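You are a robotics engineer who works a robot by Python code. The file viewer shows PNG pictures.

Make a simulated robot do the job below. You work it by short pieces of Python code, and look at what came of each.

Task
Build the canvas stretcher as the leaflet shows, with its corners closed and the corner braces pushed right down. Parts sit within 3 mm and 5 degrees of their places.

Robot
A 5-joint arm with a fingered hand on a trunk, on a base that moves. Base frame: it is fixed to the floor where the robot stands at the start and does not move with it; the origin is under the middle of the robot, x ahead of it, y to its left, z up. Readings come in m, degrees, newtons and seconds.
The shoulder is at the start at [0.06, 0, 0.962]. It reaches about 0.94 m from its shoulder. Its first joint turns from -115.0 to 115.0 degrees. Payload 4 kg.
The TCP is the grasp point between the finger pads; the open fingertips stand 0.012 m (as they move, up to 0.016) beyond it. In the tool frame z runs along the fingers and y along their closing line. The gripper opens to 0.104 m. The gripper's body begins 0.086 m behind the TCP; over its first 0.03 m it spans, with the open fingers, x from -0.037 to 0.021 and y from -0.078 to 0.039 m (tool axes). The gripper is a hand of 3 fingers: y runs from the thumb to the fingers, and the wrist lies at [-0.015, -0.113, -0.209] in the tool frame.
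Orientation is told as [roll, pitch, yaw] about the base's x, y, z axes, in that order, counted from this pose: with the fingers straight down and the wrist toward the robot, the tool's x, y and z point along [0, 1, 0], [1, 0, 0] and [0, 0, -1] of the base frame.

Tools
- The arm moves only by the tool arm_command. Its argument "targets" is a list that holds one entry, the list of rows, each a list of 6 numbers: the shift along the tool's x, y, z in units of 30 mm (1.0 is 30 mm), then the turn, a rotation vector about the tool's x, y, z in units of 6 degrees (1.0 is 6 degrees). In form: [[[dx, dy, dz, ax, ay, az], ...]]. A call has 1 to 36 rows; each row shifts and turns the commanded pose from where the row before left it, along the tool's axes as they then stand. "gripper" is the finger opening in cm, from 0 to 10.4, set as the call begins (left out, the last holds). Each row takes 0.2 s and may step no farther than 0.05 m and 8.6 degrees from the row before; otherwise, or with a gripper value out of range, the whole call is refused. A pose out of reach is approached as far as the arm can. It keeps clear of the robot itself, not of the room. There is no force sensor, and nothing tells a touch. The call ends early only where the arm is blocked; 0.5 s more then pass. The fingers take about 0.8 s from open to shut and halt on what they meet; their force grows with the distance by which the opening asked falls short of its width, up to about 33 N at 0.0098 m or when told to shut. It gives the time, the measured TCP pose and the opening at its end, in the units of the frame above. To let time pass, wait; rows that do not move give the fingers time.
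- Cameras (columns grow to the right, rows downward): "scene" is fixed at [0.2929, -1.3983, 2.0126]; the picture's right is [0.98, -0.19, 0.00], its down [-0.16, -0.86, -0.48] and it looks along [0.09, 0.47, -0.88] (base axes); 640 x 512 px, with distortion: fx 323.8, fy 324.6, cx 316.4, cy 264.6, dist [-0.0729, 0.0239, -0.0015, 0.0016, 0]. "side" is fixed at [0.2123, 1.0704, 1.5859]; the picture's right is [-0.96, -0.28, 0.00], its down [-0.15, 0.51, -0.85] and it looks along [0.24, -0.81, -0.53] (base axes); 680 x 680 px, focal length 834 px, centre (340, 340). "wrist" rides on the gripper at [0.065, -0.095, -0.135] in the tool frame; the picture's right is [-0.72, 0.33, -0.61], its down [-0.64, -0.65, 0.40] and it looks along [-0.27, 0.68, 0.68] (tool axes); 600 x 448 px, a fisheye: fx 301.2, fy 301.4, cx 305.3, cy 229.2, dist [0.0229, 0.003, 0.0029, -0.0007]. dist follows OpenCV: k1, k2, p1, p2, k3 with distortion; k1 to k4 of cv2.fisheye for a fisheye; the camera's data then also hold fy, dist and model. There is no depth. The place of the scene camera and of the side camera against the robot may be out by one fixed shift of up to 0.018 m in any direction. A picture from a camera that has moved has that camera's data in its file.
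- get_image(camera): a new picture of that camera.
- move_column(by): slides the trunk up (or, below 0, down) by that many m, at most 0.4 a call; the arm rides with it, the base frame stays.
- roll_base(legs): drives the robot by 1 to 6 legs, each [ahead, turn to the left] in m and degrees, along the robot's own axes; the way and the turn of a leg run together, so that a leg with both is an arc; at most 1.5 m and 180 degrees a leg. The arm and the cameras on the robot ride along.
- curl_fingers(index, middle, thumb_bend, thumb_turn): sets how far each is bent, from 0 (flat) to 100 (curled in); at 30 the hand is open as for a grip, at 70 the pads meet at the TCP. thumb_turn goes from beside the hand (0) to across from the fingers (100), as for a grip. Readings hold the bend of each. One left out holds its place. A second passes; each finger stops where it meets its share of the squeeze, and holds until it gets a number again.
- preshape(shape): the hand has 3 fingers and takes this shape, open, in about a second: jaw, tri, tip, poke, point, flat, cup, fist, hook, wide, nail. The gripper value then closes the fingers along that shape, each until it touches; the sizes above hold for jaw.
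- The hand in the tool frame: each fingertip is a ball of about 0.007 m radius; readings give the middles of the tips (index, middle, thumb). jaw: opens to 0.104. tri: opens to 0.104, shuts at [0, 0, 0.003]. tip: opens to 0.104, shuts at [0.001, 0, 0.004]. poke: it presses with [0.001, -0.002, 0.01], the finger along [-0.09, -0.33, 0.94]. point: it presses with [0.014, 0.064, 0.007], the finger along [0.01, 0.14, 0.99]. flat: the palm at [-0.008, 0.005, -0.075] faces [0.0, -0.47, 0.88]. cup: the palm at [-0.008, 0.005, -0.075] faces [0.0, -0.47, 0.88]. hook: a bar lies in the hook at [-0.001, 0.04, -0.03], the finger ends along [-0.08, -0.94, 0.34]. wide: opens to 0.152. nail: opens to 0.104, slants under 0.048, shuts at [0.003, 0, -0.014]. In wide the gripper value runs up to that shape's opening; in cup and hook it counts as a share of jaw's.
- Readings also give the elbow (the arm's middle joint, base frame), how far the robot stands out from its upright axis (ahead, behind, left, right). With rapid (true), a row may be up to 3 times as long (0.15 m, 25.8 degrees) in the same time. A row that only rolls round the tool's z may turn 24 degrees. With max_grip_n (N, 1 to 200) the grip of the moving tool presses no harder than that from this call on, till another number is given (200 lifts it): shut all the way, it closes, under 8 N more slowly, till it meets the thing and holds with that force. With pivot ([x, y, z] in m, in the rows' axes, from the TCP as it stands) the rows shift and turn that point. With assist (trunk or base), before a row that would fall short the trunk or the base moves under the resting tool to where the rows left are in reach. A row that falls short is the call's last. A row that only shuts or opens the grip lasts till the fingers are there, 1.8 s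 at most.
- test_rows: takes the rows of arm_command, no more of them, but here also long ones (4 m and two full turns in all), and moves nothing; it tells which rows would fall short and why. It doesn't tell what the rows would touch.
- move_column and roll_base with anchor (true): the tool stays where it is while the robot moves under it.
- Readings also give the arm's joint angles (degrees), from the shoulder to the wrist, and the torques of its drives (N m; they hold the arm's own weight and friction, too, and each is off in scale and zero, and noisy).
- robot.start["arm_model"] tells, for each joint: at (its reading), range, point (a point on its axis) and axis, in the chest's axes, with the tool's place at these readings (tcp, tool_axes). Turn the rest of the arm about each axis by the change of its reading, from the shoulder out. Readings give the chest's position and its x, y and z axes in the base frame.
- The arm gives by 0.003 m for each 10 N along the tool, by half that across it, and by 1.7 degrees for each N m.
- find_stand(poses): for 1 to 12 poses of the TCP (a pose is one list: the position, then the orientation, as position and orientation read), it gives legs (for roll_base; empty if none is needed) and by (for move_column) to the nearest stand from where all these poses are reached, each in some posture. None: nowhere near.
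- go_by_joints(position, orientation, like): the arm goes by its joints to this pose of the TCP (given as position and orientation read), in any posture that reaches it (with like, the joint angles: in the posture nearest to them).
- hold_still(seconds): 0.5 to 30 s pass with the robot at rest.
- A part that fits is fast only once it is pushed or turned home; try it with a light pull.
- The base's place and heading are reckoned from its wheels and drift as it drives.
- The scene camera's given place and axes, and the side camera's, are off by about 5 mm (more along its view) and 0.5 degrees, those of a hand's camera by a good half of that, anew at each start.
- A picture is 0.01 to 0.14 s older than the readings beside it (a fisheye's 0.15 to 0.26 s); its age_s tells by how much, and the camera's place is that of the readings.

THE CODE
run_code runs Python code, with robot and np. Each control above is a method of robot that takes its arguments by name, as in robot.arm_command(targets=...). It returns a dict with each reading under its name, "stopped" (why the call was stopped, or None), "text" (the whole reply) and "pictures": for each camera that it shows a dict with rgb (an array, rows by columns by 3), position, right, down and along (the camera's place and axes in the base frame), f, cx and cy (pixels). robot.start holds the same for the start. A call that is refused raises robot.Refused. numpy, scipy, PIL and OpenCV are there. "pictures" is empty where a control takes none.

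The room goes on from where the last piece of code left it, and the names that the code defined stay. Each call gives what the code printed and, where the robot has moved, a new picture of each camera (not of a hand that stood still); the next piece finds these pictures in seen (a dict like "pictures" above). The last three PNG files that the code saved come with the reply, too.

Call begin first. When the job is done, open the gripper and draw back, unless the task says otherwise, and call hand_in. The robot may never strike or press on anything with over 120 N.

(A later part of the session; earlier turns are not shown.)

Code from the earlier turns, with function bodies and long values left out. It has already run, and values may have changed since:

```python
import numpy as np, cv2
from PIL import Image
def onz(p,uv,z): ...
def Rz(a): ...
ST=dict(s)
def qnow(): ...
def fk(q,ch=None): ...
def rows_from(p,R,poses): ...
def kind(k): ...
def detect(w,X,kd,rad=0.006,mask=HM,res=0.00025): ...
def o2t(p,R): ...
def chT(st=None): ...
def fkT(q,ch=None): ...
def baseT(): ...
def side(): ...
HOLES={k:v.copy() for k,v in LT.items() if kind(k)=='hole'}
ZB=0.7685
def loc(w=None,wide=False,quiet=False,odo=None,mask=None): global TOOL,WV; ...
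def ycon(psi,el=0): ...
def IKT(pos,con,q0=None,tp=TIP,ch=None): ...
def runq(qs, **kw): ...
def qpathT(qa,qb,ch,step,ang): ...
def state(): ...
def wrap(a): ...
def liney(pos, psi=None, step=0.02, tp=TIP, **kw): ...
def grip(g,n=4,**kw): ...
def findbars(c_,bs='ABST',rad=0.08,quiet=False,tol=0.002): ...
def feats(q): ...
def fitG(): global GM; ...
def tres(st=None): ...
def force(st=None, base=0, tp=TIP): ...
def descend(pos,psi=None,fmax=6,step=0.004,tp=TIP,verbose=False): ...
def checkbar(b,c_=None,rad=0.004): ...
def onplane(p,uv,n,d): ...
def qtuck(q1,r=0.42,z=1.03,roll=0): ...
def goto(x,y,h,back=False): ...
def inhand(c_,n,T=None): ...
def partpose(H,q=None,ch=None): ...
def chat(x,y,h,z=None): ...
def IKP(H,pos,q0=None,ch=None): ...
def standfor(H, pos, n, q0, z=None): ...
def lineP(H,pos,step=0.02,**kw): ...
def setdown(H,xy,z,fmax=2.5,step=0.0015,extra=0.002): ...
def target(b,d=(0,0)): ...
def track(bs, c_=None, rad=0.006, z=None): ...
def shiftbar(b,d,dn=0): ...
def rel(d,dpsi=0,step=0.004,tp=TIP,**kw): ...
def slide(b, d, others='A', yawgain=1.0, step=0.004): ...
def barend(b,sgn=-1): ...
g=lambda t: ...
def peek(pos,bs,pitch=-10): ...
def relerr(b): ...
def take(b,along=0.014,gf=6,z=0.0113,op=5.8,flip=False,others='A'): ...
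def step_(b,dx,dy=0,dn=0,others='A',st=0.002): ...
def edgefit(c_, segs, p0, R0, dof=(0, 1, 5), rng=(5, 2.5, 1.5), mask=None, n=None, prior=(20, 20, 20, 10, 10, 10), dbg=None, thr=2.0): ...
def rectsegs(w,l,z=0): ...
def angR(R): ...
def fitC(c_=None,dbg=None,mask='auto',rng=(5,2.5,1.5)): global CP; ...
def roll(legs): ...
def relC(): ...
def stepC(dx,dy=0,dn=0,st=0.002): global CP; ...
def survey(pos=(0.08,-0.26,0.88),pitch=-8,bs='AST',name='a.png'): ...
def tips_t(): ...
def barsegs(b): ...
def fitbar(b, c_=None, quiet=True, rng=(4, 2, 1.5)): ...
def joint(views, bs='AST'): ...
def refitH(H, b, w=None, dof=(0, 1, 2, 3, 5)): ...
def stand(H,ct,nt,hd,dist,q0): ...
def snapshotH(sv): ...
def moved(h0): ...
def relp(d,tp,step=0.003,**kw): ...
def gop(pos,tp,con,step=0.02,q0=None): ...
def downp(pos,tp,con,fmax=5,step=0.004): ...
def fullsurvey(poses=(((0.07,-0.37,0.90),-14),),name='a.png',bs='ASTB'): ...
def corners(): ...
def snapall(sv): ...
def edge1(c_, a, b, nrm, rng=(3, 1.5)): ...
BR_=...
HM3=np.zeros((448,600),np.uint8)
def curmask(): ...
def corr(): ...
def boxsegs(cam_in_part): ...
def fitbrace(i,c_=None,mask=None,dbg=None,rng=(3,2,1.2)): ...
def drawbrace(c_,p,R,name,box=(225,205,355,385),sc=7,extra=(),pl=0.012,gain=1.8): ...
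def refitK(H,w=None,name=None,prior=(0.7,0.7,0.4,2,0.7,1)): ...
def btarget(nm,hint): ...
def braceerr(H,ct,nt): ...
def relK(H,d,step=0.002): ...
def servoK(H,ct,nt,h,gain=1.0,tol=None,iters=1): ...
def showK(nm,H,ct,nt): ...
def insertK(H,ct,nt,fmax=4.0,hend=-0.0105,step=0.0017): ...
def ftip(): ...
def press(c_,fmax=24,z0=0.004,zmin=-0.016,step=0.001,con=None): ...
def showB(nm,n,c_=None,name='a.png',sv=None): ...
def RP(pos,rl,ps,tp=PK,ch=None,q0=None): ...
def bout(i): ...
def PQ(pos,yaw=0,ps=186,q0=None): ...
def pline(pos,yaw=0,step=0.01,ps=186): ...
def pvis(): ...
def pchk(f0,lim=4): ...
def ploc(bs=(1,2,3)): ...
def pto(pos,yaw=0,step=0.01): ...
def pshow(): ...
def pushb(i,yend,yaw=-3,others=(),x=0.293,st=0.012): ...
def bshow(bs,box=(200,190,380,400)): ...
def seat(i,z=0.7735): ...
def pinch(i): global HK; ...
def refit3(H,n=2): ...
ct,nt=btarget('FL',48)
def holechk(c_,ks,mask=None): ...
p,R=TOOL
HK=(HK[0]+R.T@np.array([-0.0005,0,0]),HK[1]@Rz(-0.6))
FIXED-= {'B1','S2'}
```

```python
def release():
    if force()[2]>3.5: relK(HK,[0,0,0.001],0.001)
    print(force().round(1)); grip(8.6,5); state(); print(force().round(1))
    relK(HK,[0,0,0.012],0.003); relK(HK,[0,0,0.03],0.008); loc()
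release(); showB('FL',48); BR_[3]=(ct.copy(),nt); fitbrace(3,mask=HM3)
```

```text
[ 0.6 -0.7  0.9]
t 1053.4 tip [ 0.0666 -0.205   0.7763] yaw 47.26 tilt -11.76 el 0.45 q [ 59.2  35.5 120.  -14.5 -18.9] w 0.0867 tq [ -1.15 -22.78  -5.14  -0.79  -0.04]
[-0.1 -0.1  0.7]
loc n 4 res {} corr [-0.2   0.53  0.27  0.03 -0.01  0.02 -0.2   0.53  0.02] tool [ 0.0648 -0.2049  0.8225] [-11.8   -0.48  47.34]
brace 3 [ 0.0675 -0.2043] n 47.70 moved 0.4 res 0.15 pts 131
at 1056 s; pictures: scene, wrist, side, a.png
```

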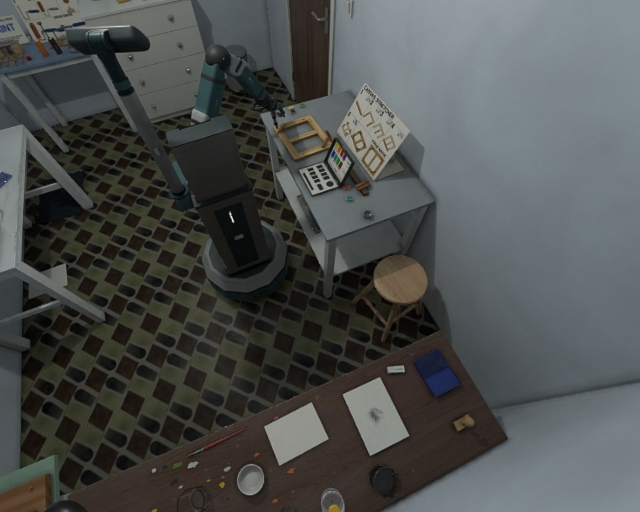

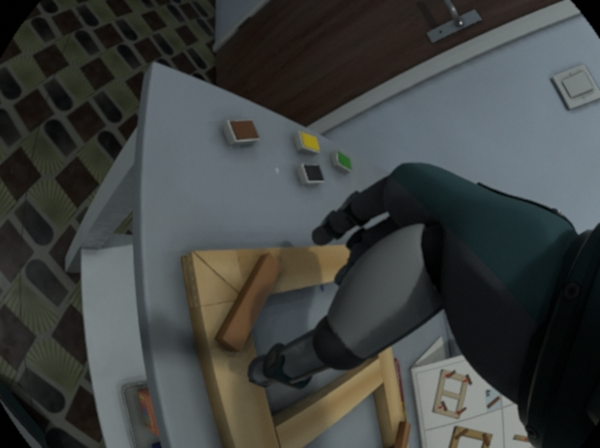

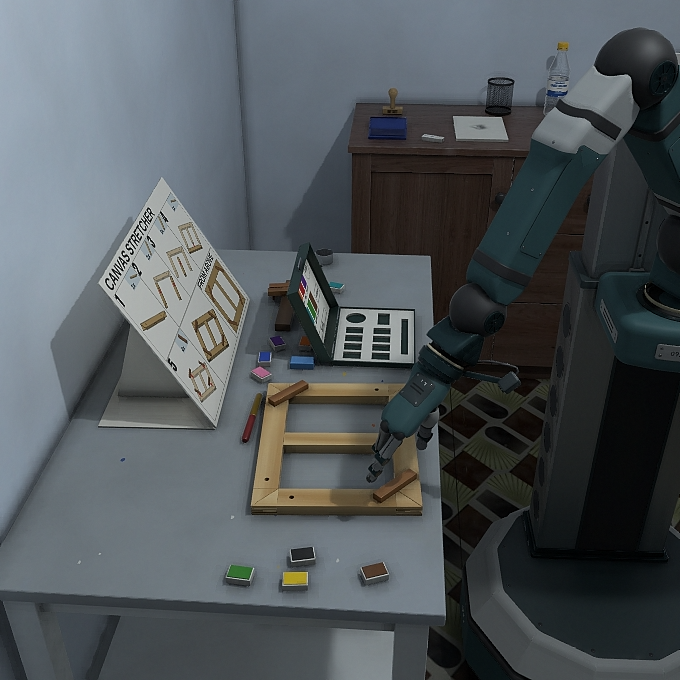

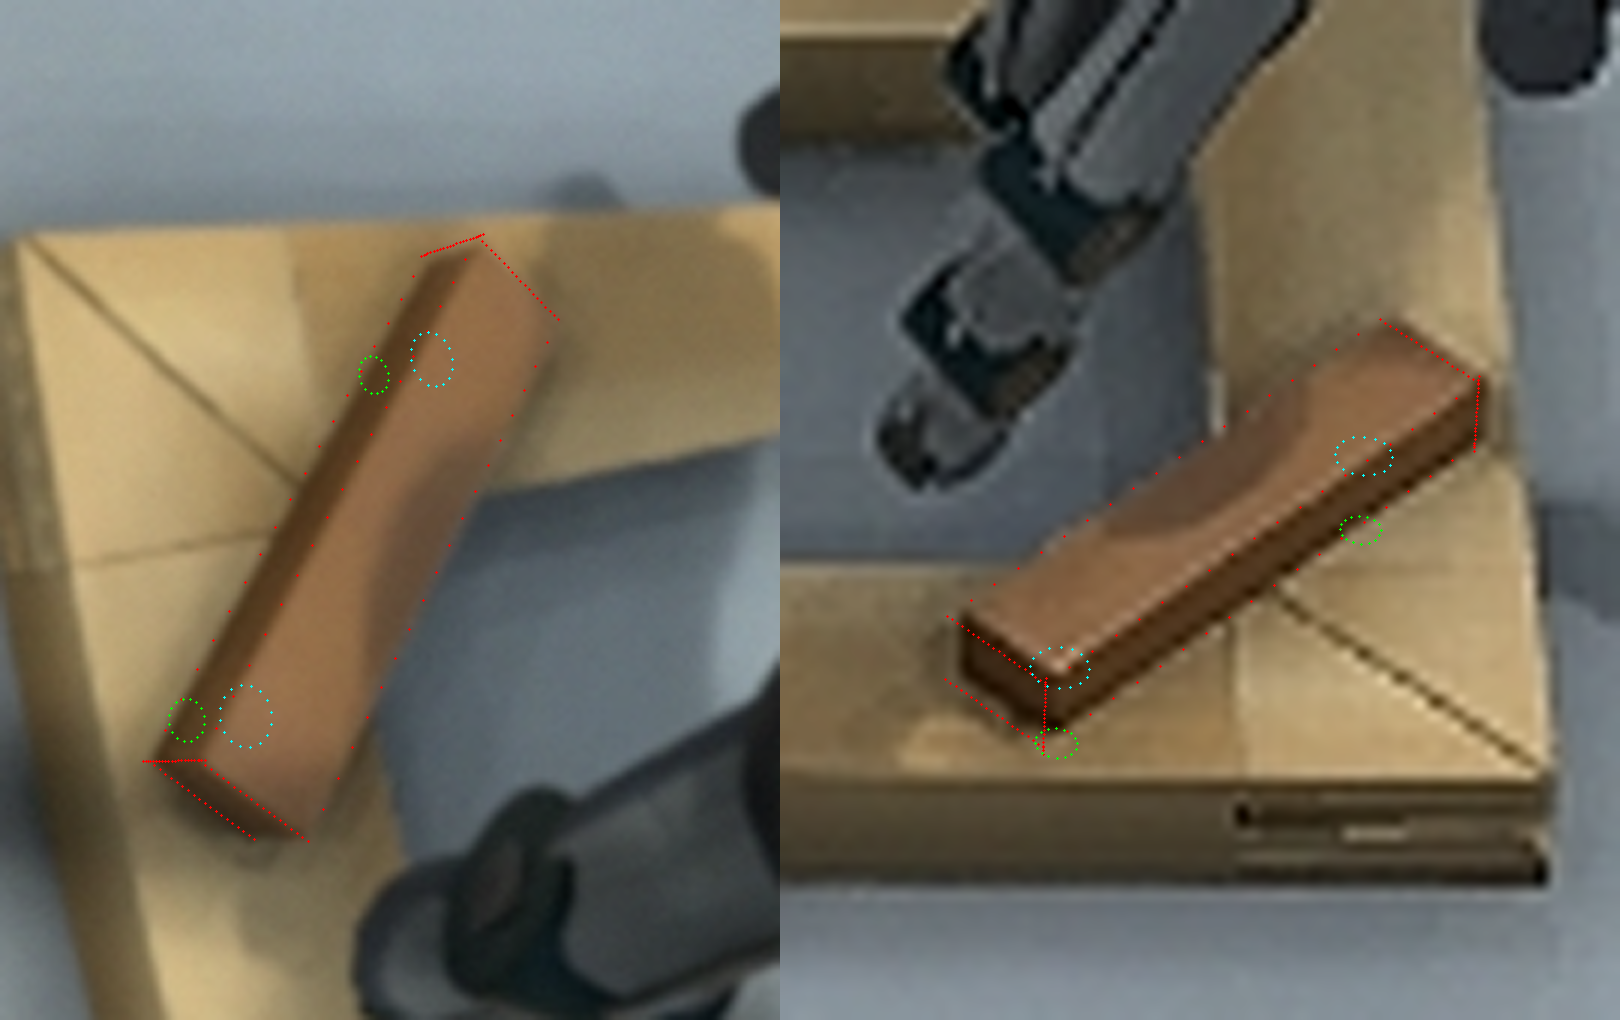

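```python
relK(HK,[0,0,0.12],0.02); runq([qtuck(60,r=0.43,z=1.05)]); state()
roll([(0,-90)]); runq([qtuck(-45,r=0.43,z=1.05)]); b=baseT(); 
tgt=np.array([-0.378,-0.945]); d=tgt-b[:2]; a=np.degrees(np.arctan2(d[1],d[0])); print(a)
roll([(0,wrap(a-b[2]))]); runq([qtuck(-95,r=0.43,z=1.05)])
roll([(tgt[1]*-1+baseT()[1],0)]); grip(9.0,3)
q=IKT(BR_[2][0]+[-0.02,-0.02,0.20],ycon(BR_[2][1]),[-105,20,100,20,10]); print(q); runq([q]); loc(wide=True); print(baseT())
for i in (2,1): fitbrace(i,mask=HM3)
for i in (2,1):
    qg=IKT(BR_[i][0],ycon(BR_[i][1]),q); p,R=fkT(qg); print(qg,'wrist',(p+R@[-0.015,-0.113,-0.209]).round(3),'cam',(p+R@[0.065,-0.095,-0.135]).round(3),'body corner',(p+R@[0.021,-0.078,-0.116]).round(3),(p+R@[0.024,-0.068,-0.08]).round(3),(p+R@[0.024,-0.068,-0.03]).round(3))
```

```text
t 1059.3 tip [-0.0167 -0.2496  1.0436] yaw 31.55 tilt -0.06 el 0.08 q [ 60.   -8.9 125.3  26.5  -0.1] w 0.0867 tq [ -1.51 -10.94  -7.81  -0.75  -0.06]
base [-0.3763 -0.5502  1.7418] None
-90.24101553235135
base [ -0.3789  -0.5508 -94.1582] None
base [ -0.4053  -0.9373 -94.6582] None
[-108.6982   40.9726   68.402    33.4247    6.6792]
loc n 3 res {} corr [-0.    0.    0.16  0.01 -0.02 -0.   -1.04  3.   -0.18] tool [ 0.1935 -0.8901  1.036 ] [ 2.4  -0.14  5.24]
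[ -0.4064  -0.934  -94.7355]
brace 2 [ 0.2972 -0.7894] n 8.76 moved 0.4 res 0.13 pts 144
brace 1 [ 0.2971 -0.7693] n 8.37 moved 0.5 res 0.20 pts 144
[-109.7087   61.1492   65.5341   16.0621    7.4875] wrist [ 0.19  -0.838  0.988] cam [ 0.195 -0.751  0.92 ] body corner [ 0.218 -0.79   0.898] [ 0.227 -0.783  0.862] [ 0.227 -0.779  0.812]
[-111.1021   62.0694   63.8221   16.6898    9.7342] wrist [ 0.191 -0.822  0.987] cam [ 0.196 -0.733  0.921] body corner [ 0.219 -0.772  0.898] [ 0.228 -0.764  0.863] [ 0.227 -0.759  0.813]
at 1082 s; pictures: scene, wrist, side
```

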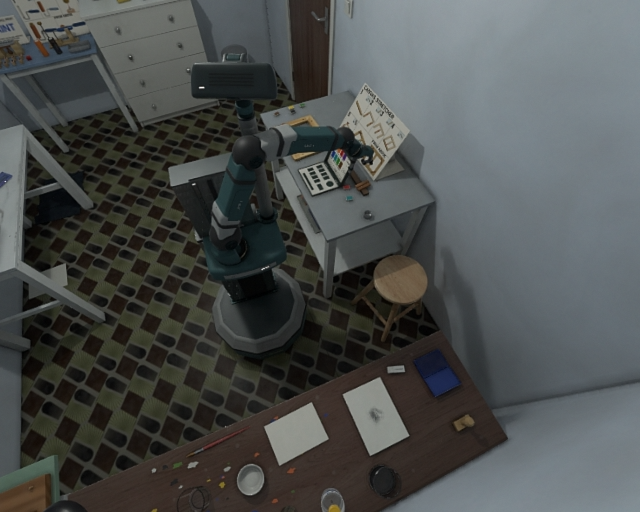

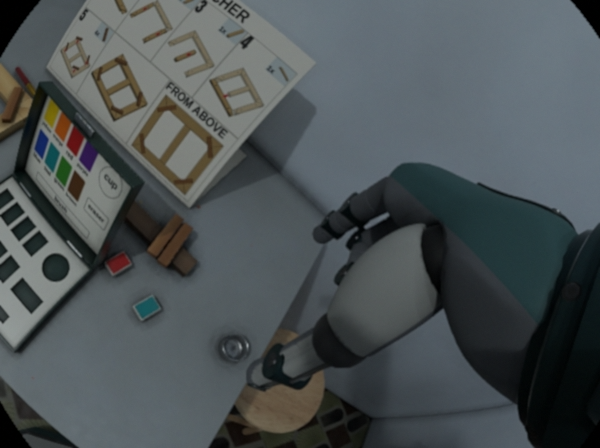

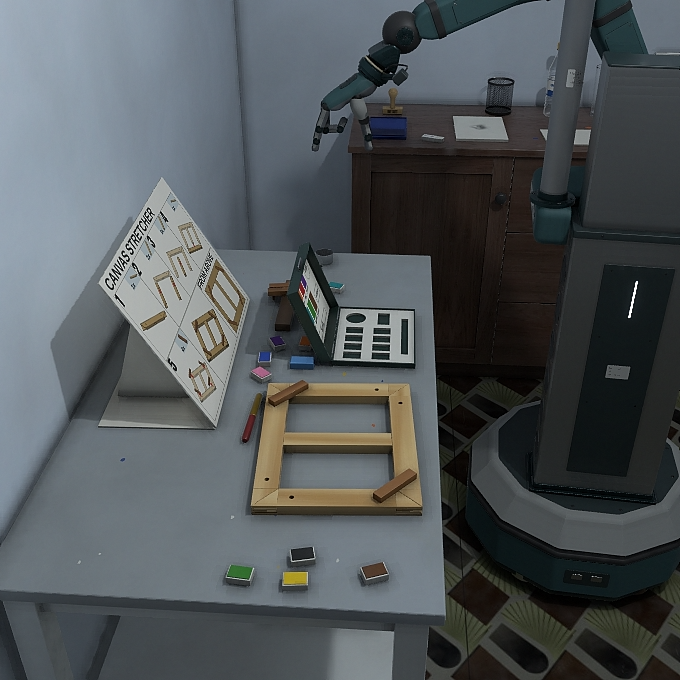

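```python
state(); print(ST['text'][:900])
ch=chT(); qa=qnow(); ps=[fk(qa,ch)]+qpathT(qa,q,ch,0.035,6)[1:]; rows=rows_from(*ps[0],ps[1:]); print(robot.test_rows(targets=[rows])['text'])
```

```text
t 1081.7 tip [ 0.1931 -0.8889  1.0315] yaw 5.23 tilt 2.42 el 0.01 q [-103.4   21.    91.1   30.8    4. ] w 0.0901 tq [ -1.38 -22.67  -7.47  -0.79  -0.04]
clock: 1081.7
position: [0.6405, -0.4999, 1.0355]
orientation: [2.4, -0.1, 15.7]
gripper_width: 0.0901
shape: tip
bend: [35.0, 93.0, 35.0, 98.0]
fingertips: [[0.0006, 0.0517, 0.0033], [-0.0089, -0.0032, -0.0477], [0.0001, -0.0529, 0.0034]]
joint angles: [-103.4, 21.0, 0.0, 91.1, 0.0, 30.8, 4.0]
joint torques: [-1.38, -22.67, 2.79, -7.47, -0.13, -0.79, -0.04]
elbow: [0.2126, -0.664, 1.3405]
trunk travel left (down, up): [-0.553, 0.437]
robot x, y, heading: [0.0594, -0.6515, -84.3]
stands out: [0.286, 0.286, 0.653, 0.326]
chest position: [0.0597, -0.654, 1.0389]
chest axes: [[0.0952, -0.9955, 0.0], [0.9955, 0.0952, -0.0002], [0.0002, 0.0, 1.0]]
would fall short: row 1, 2, 3, 4 (row 1: the arm would meet the robot's body; short by 0.033 m and 1.0 degrees; the last pose is in reach with the trunk moved by 0.15 m; with assist the robot looks for a place from which the rows are in reach)
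fingertips at the last pose, as now bent (base frame): [[0.758, -0.387, 0.979], [0.71, -0.417, 1.03], [0.659, -0.421, 0.98]]
at 1082 s; pictures: scene, wrist, side
```

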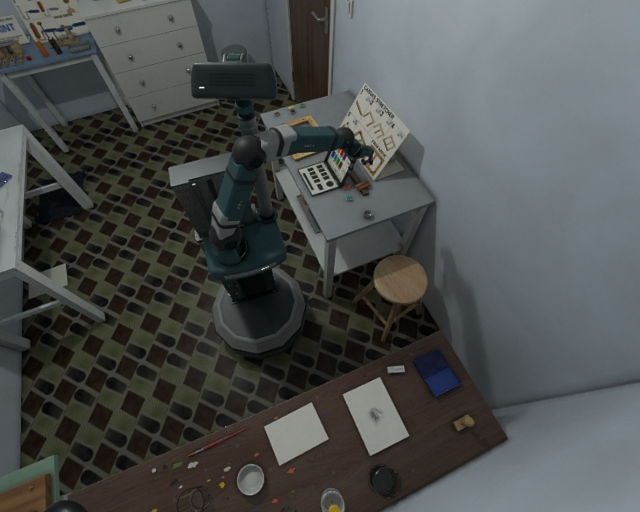

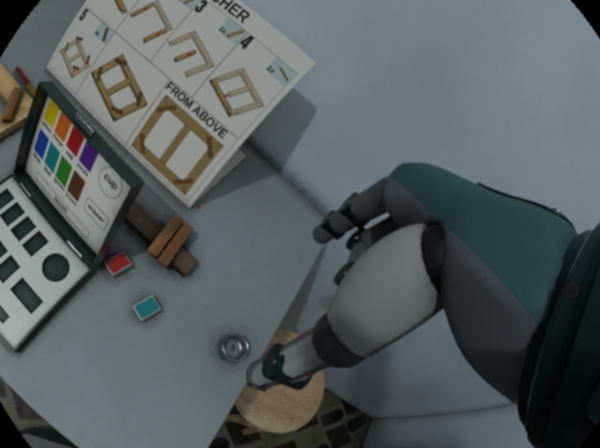

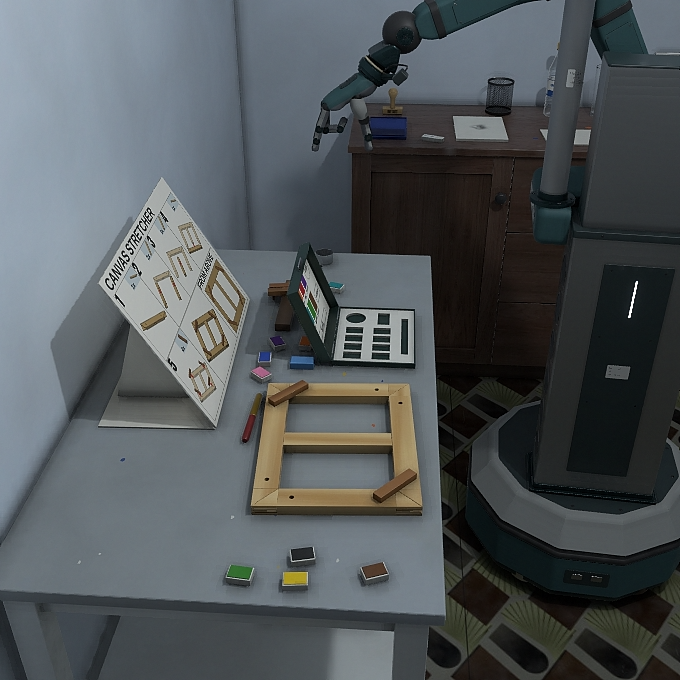

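```python
_runq=runq
def runq(qs,**kw):
    r=_runq(qs,**kw); e=np.linalg.norm(fkT(qnow())[0]-fkT(qs[-1])[0])
    if e>0.012: raise Exception('fell short %.3f'%e)
    return r
roll([(0,30)])
q=IKT(BR_[2][0]+[-0.02,-0.02,0.20],ycon(BR_[2][1]),[-80,30,80,30,10]); print(q); runq([q]); loc(wide=True); print(baseT())
for i in (2,1): fitbrace(i,mask=HM3)
for i in (2,1):
    qg=IKT(BR_[i][0],ycon(BR_[i][1]),q); p,R=fkT(qg); print(qg,'wrist',(p+R@[-0.015,-0.113,-0.209]).round(3),'cam',(p+R@[0.065,-0.095,-0.135]).round(3),'body corner',(p+R@[0.021,-0.078,-0.116]).round(3),(p+R@[0.024,-0.068,-0.08]).round(3),(p+R@[0.024,-0.068,-0.03]).round(3))
f0=force()
liney(BR_[2][0]+[0,-0.008,0.09],BR_[2][1]); print(force()-f0)
liney(BR_[2][0]+[0,0,0.028],BR_[2][1]); print(force()-f0); state()
loc()
for i in (2,1): fitbrace(i,mask=HM3)
bshow((1,2))
```

```text
base [ -0.4068  -0.9343 -65.4355] None
[-79.4244  35.3533  77.8932  29.5612   6.3518]
loc n 4 res {} corr [ 0.   -0.    0.39 -0.01 -0.03  0.    0.61 -1.73  0.21] tool [ 0.2752 -0.8093  0.9779] [ 3.84 -0.34  8.99]
[ -0.4062  -0.936  -65.2237]
brace 2 [ 0.2974 -0.7891] n 8.56 moved 0.3 res 0.29 pts 119
brace 1 [ 0.2974 -0.7694] n 8.67 moved 0.3 res 0.16 pts 144
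[-80.5165  56.1179  75.8194  10.7593   8.1568] wrist [ 0.191 -0.839  0.987] cam [ 0.196 -0.751  0.921] body corner [ 0.219 -0.79   0.898] [ 0.228 -0.783  0.862] [ 0.227 -0.778  0.812]
[-81.9665  56.9583  74.2245  11.3842   9.8514] wrist [ 0.191 -0.823  0.987] cam [ 0.196 -0.734  0.922] body corner [ 0.219 -0.773  0.898] [ 0.228 -0.765  0.863] [ 0.227 -0.759  0.813]
[ 0.3104 -0.2272 -0.8012]
[-0.5564  0.1737  0.5649]
t 1089.5 tip [ 0.2958 -0.7872  0.8049] yaw 8.79 tilt 4.87 el -0.19 q [-80.7  53.1  76.4  13.4   8.1] w 0.0901 tq [ -0.8  -29.87  -6.68  -0.86  -0.03]
loc n 2 res {} corr [ 0.09  0.22  0.97  0.01 -0.04 -0.03  0.09  0.22  0.  ] tool [ 0.2957 -0.7879  0.8083] [4.86 0.26 8.79]
brace 2 [ 0.2974 -0.7892] n 9.14 moved 0.1 res 0.29 pts 98
brace 1 [ 0.2975 -0.7696] n 8.31 moved 0.3 res 0.16 pts 112
at 1090 s; pictures: scene, wrist, side, a.png
```

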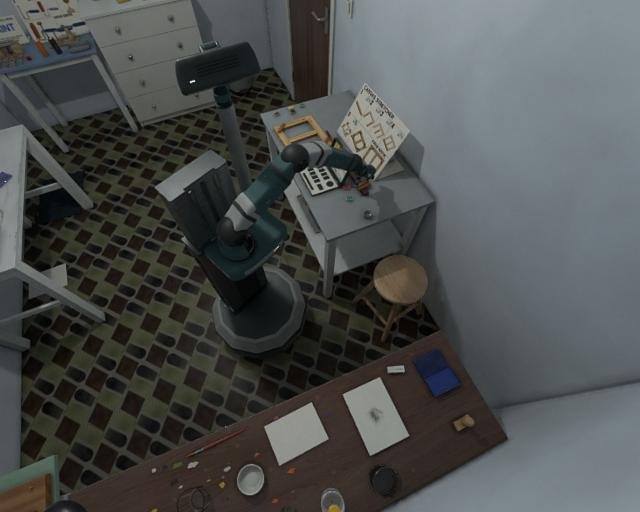

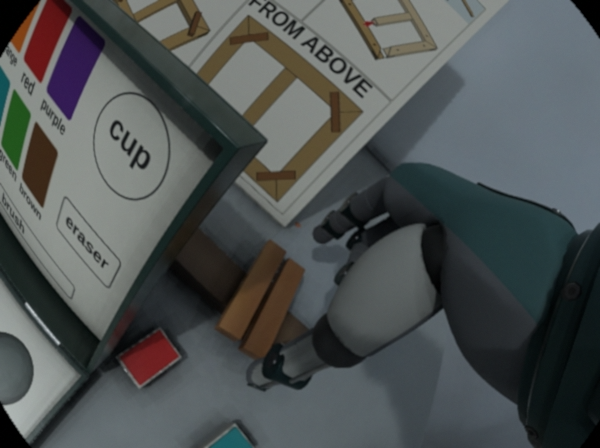

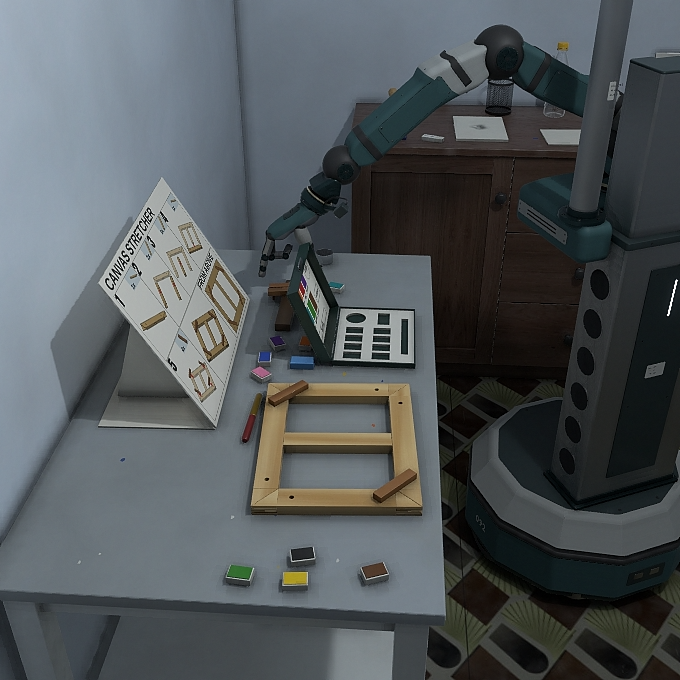

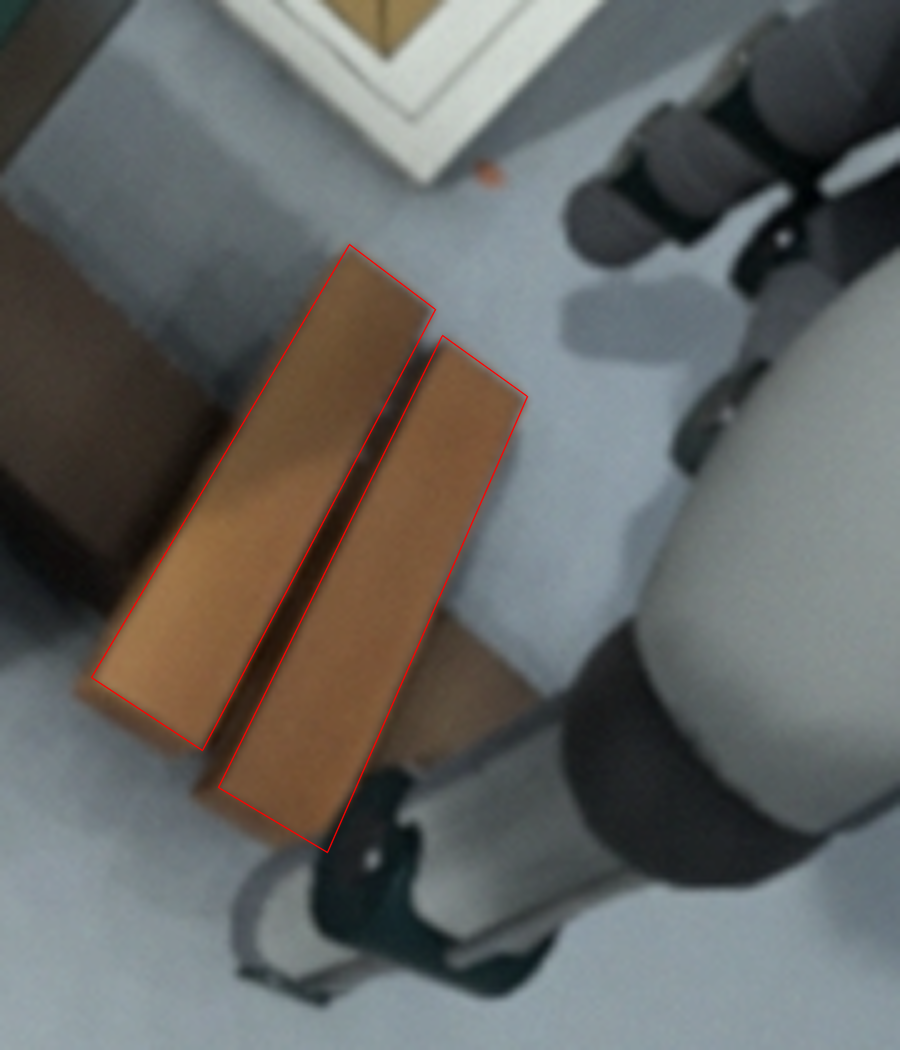

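```python
seat(2); bshow((1,2),(220,190,400,400))
```

```text
brace 2 [ 0.2974 -0.7892] n 9.05 moved 0.0 res 0.37 pts 89
brace 2 [ 0.2976 -0.7892] n 9.02 moved 0.2 res 0.39 pts 81
tip err (along, across, up) [-1.1  0.2 -0.7] yaw -0.2 el -0.19
at 1096 s; pictures: scene, wrist, side, a.png
```

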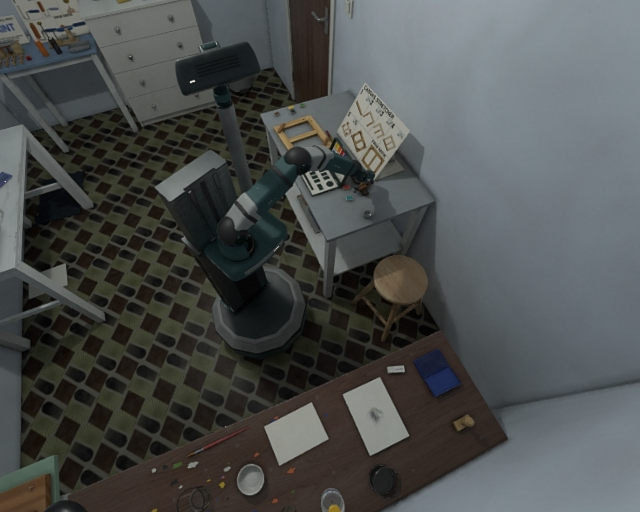

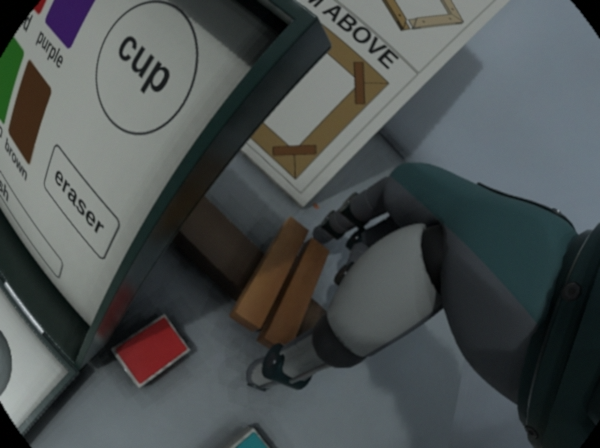

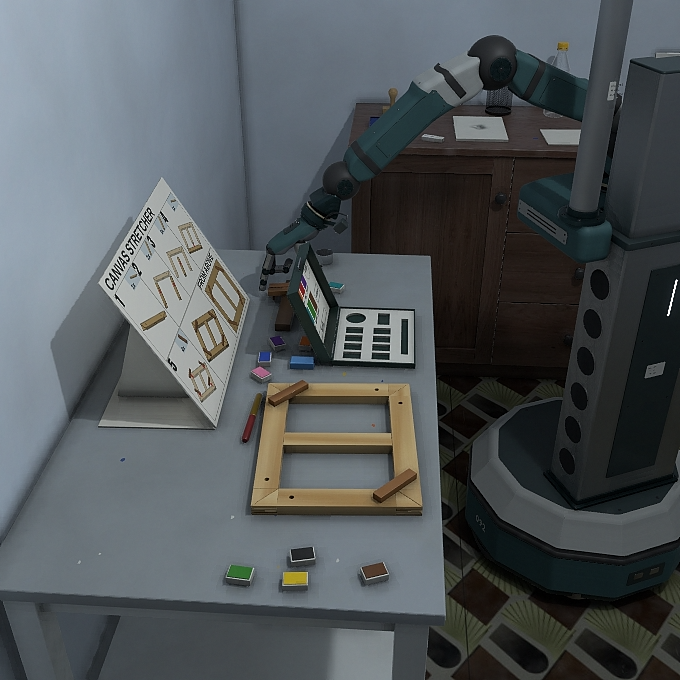

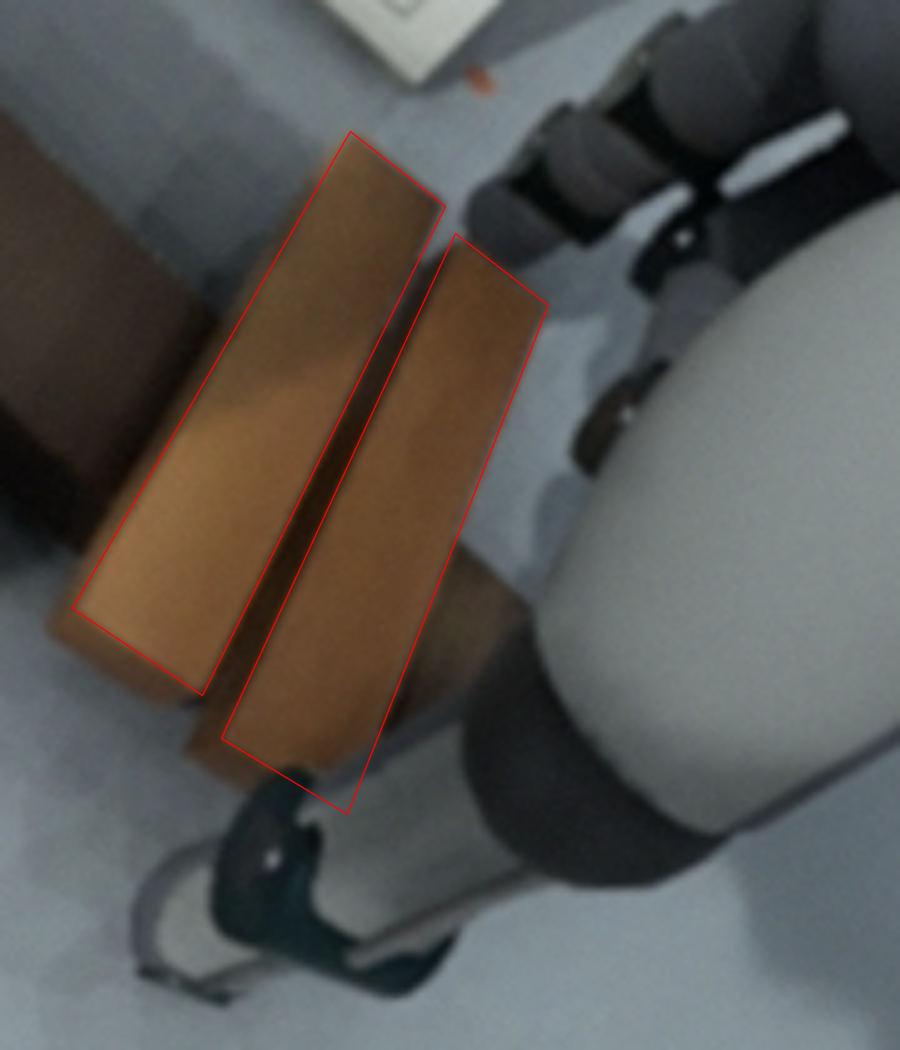

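```python
HK3=HK
pinch(2)
Ha=refit3(HK)
lineP(HK,[0.28,-0.87,0.83],0.01); Hb=refit3(HK)
for H in (HK,Ha,Hb): print(H[0].round(4),'axis in tool',H[1][:,0].round(4))
p,R=TOOL; a=drawbrace(WV,p+R@HK[0],R@HK[1],None,box=(215,215,345,385),sc=6,gain=1.8); b=drawbrace(WV,p+R@Hb[0],R@Hb[1],None,box=(215,215,345,385),sc=6,gain=1.8); Image.fromarray(np.hstack([a,b])).save('b.png')
fitbrace(1,mask=HM3)
```

```text
t 1097.8 tip [ 0.2965 -0.7898  0.7714] yaw 8.83 tilt 4.68 el -0.28 q [-80.5  56.7  75.6  10.7   7.8] w 0.0723 tq [ -1.07 -30.56  -6.98  -0.82  -0.07]
[[-0.0007, 0.0423, 0.0037], [-0.0092, -0.0031, -0.0572], [0.0, -0.0426, 0.0032]]
brace 2 [ 0.2972 -0.7896] n 9.51 moved 0.5 res 0.33 pts 83
[-0.0002  0.0008 -0.0008] [4.7  0.19 8.88]
F [-0.4  0.2  0.7]
refit [-0.09  0.03  0.  ] -0.53 res 0.30 n 113
refit [ 0.03  0.03 -0.  ] -0.56 res 0.27 n 111
refit [0.01 0.17 0.  ] -0.74 res 0.27 n 108
refit [-0.03  0.15  0.  ] -0.71 res 0.25 n 105
[-0.0002  0.0008 -0.0008] axis in tool [ 0.0111  0.9999 -0.0024]
[-0.0002  0.0007 -0.0008] axis in tool [ 0.0017  1.     -0.0032]
[-0.      0.0008 -0.0008] axis in tool [-0.0015  1.     -0.0035]
brace 1 [ 0.2975 -0.7694] n 8.51 moved 0.2 res 0.21 pts 102
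at 1105 s; pictures: scene, wrist, side, a.png, b.png
```

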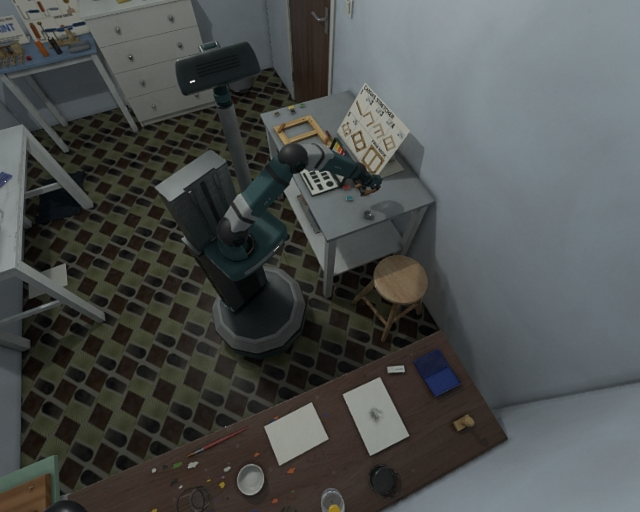

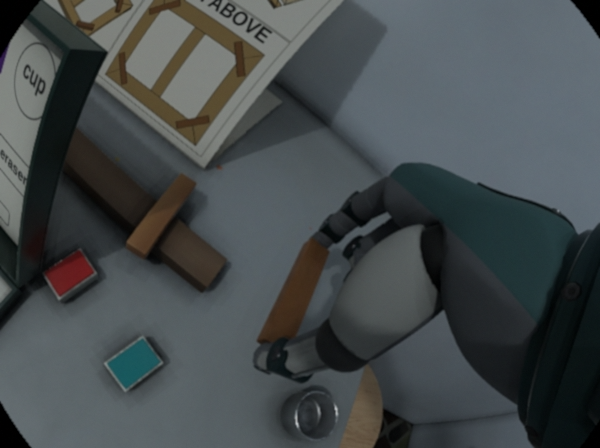

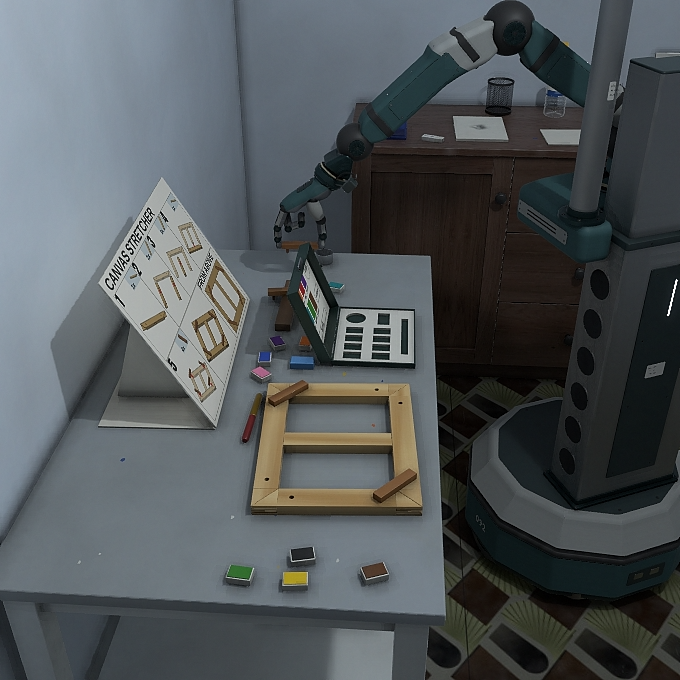

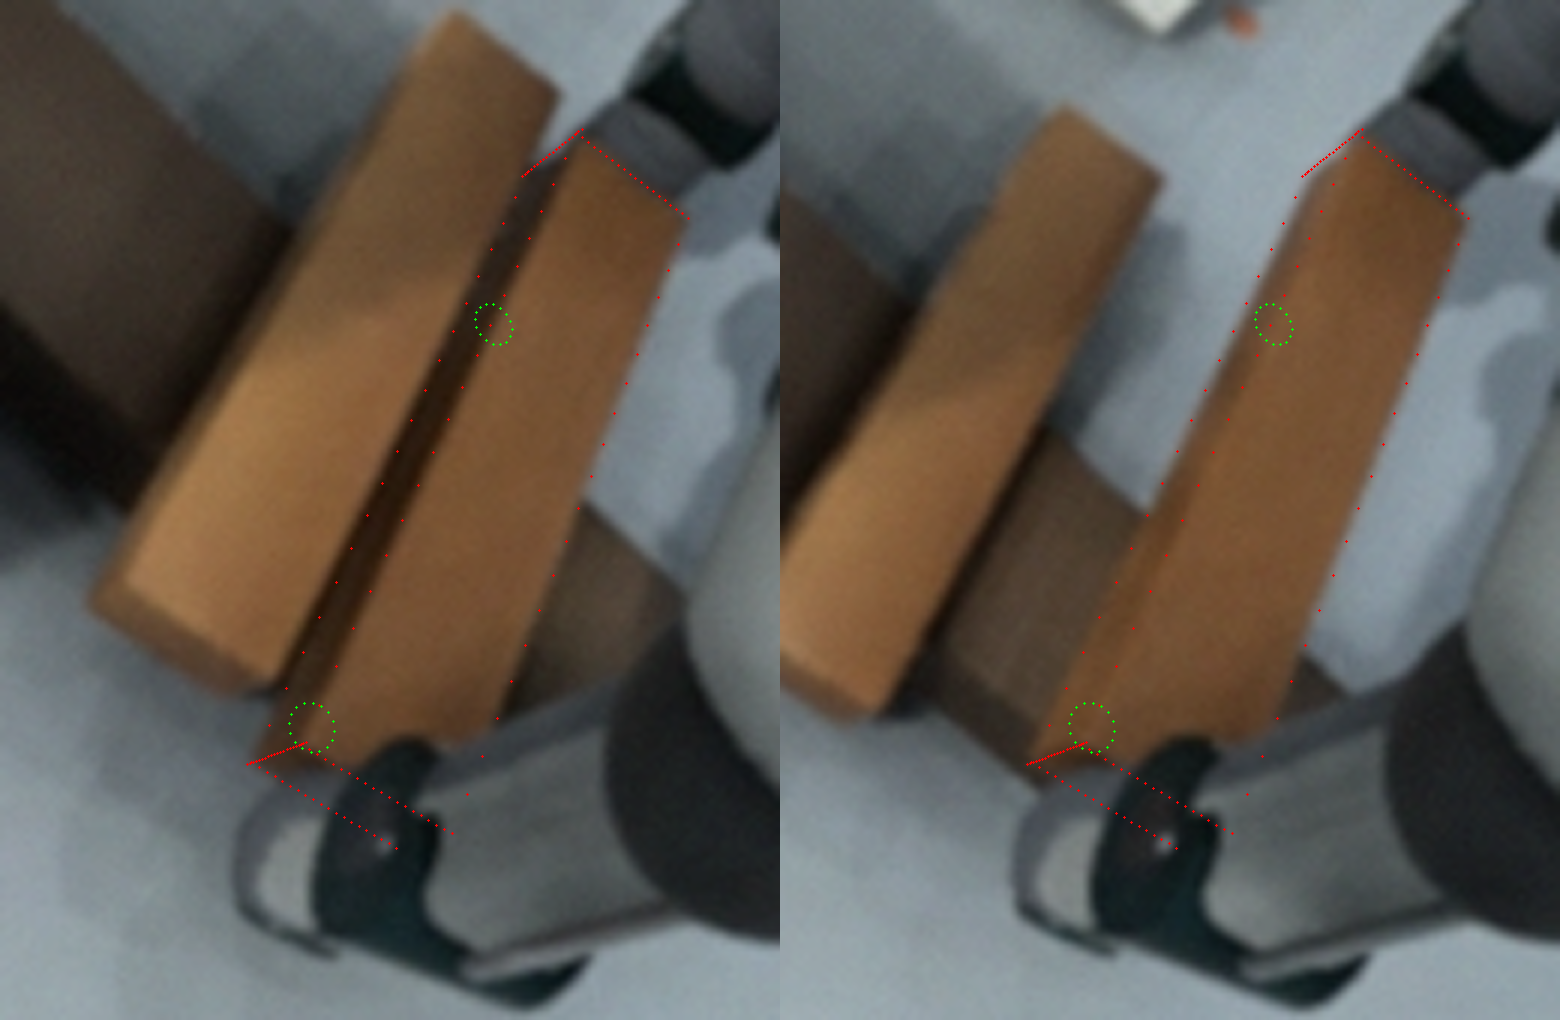

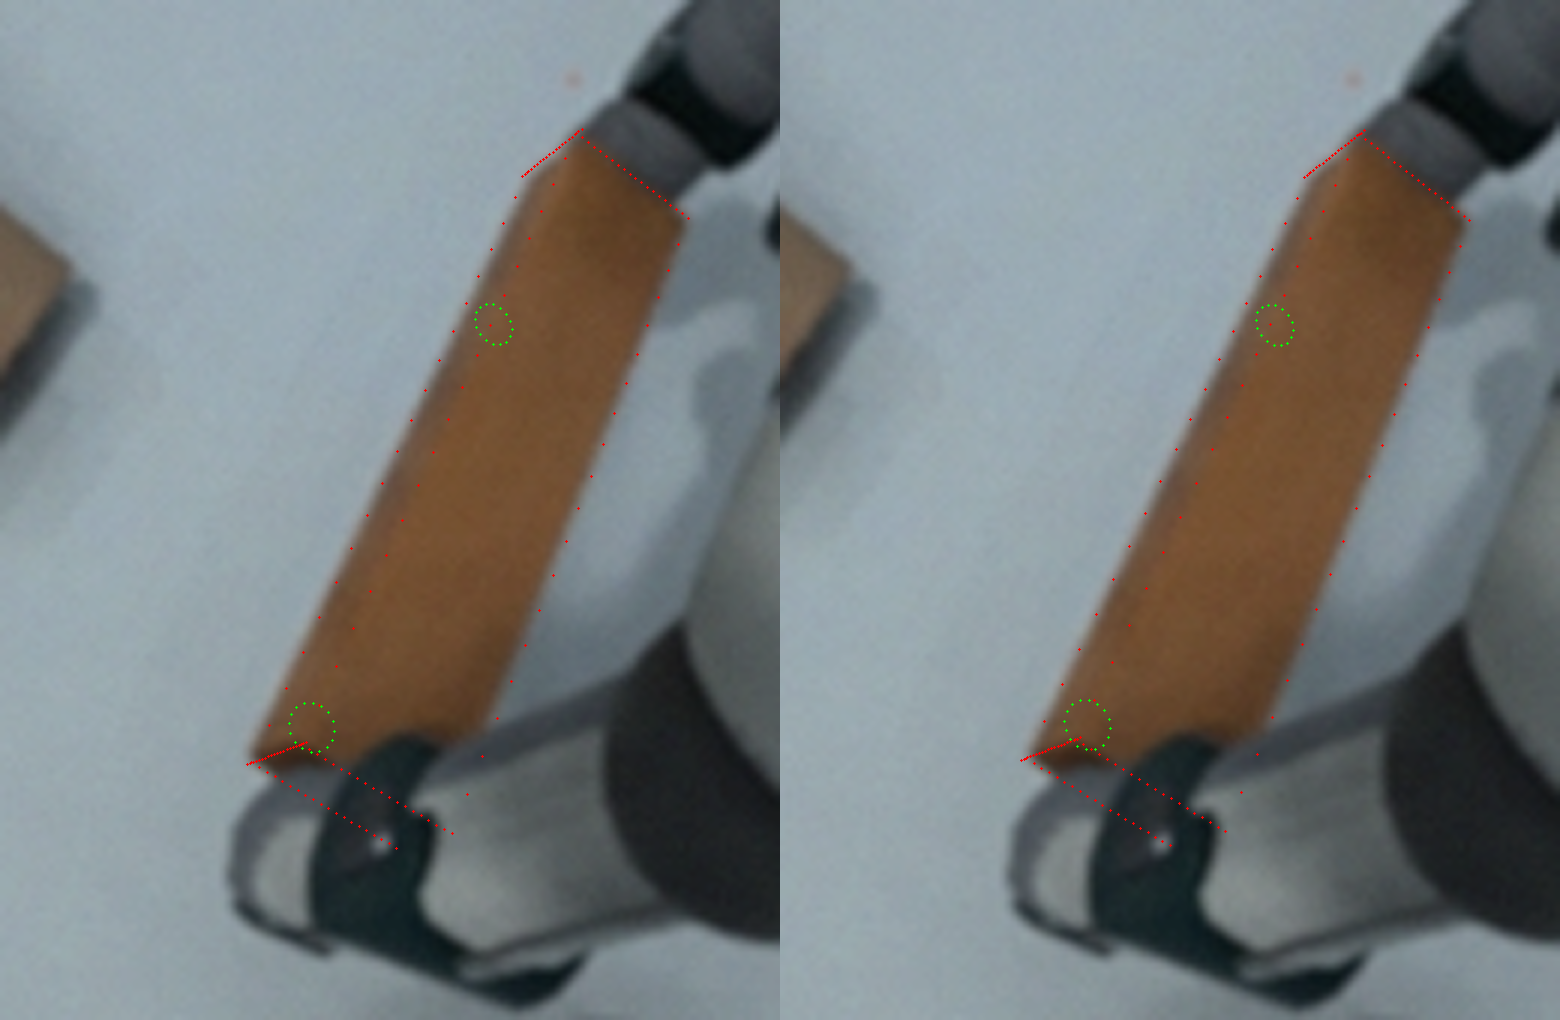

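```python
HK=Hb
lineP(HK,[0.22,-0.90,0.99],0.025); lineP(HK,[0.09,-1.0,0.99],0.03); state()
def turnto(h):
    for k in range(3):
        e=wrap(h-baseT()[2])
        if abs(e)<0.6: break
        roll([(0,e)])
turnto(-90.5)
ct,nt=btarget('BL',-41)
d,q,e=standfor(HK,ct,nt,[-56,60,60,20,8]); print(d,q,e,baseT())
qq=qnow(); qq[0]=-65; runq([qq]); state()
roll([(-0.6,0)]); loc(wide=True); print(baseT())
d,q,e=standfor(HK,ct,nt,q); b=baseT(); print(d,q,e,b[:2]+d*np.array([np.cos(np.radians(b[2])),np.sin(np.radians(b[2]))]))
```

```text
t 1108.9 tip [ 0.0876 -0.9964  0.986 ] yaw -9.65 tilt 5.05 el -0.21 q [-62.5   1.2 125.2  16.5   8.4] w 0.0718 tq [ -0.7  -14.04  -7.2   -0.75  -0.11]
base [ -0.4097  -0.9408 -89.8237] None
base [ -0.4076  -0.9368 -90.3237] None
-1.219993271233435 [-55.5501  65.3069  57.5996  20.0227   7.8133] 2.220446049250313e-15 [ -0.4076  -0.9368 -90.3237]
t 1112.1 tip [ 0.0257 -1.1832  0.9861] yaw -32.16 tilt 4.92 el -0.29 q [-65.    1.5 124.8  16.7   8.2] w 0.0719 tq [ -1.43 -14.79  -6.82  -0.83   0.01]
base [ -0.4007  -0.3426 -90.8237] None
loc n 6 res {} corr [ 0.   -0.   -0.13  0.    0.01 -0.    2.42 -1.08 -0.07] tool [ 0.0321 -0.5888  0.9902] [  5.05   0.35 -32.35]
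[ -0.3983  -0.3439 -90.8908]
-0.6191931862468437 [-56.1171  62.7286  63.1299  17.0707   7.8132] 3.2336439081959156e-10 [-0.3887  0.2752]
at 1116 s; pictures: scene, wrist, side
```

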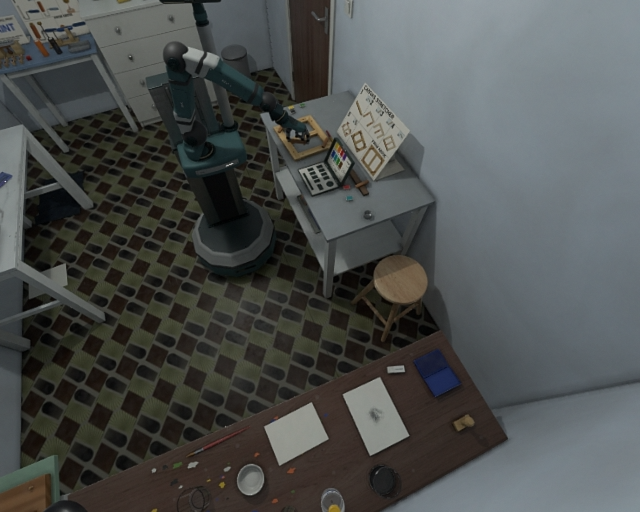

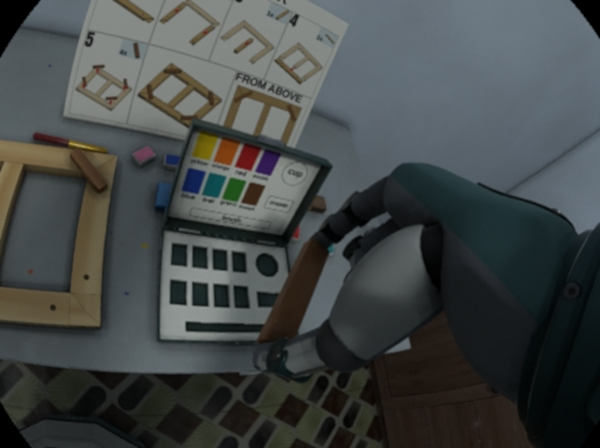

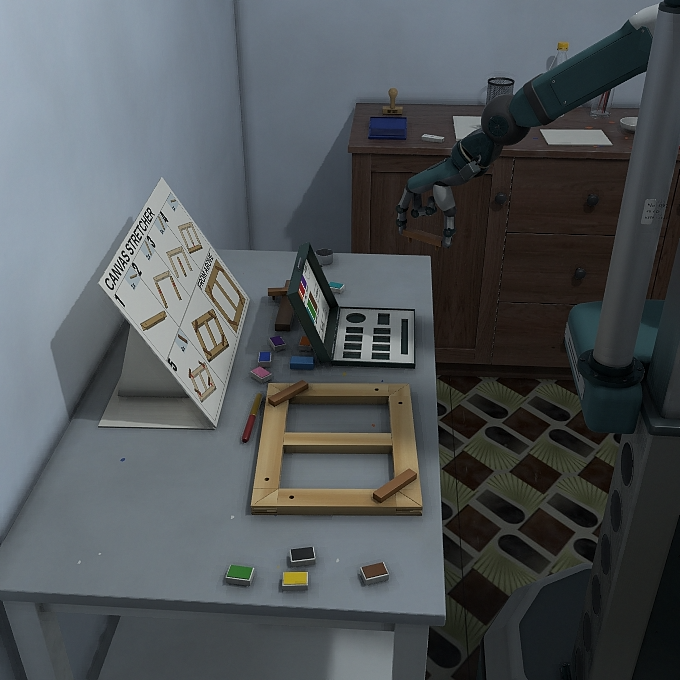

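```python
sc_=seen['scene']
for u in((135,124),(218,104),(238,90)):
    X=onz(sc_,np.array([u],float),0.0)[0]; print(o2t(X,np.eye(3))[0].round(2))
Y=min(o2t(onz(sc_,np.array([u],float),0.0)[0],np.eye(3))[0][1] for u in((135,124),(218,104)))
assert Y>0.75
roll([(d/0.99,0)])
qq=qnow(); qq[0]=q[0]; runq([qq])
lineP(HK,ct+[-0.02,0.014,0.12],0.025); loc(wide=True); d,q,e=standfor(HK,ct,nt,q); print(d,q,e,baseT()); LASTE=list(braceerr(HK,ct,nt))
holechk(WV,['A1','S1'],HM3)
```

```text
[-1.    1.38  0.  ]
[-0.17  1.37  0.  ]
[0.07 1.52 0.  ]
base [ -0.3923   0.2795 -90.2908] None
loc n 11 res {'A1': 0.6} corr [-0.   -0.   -0.08  0.    0.03  0.   -2.9  -2.08  0.13] tool [ 0.209  -0.185   0.8986] [  4.4    0.25 -41.35]
-0.0019522150185788422 [-55.491   63.9985  60.3532  18.5775   7.8133] 2.715605518233133e-12 [ -0.3953   0.2773 -90.2646]
pegs: along -22.92 across -9.78 height 108.9 mm; yaw -0.35; tilt -0.06 -0.30
{'A1': [-0.0, 0.7], 'S1': [-0.1, 0.2]}
at 1124 s; pictures: scene, wrist, side
```

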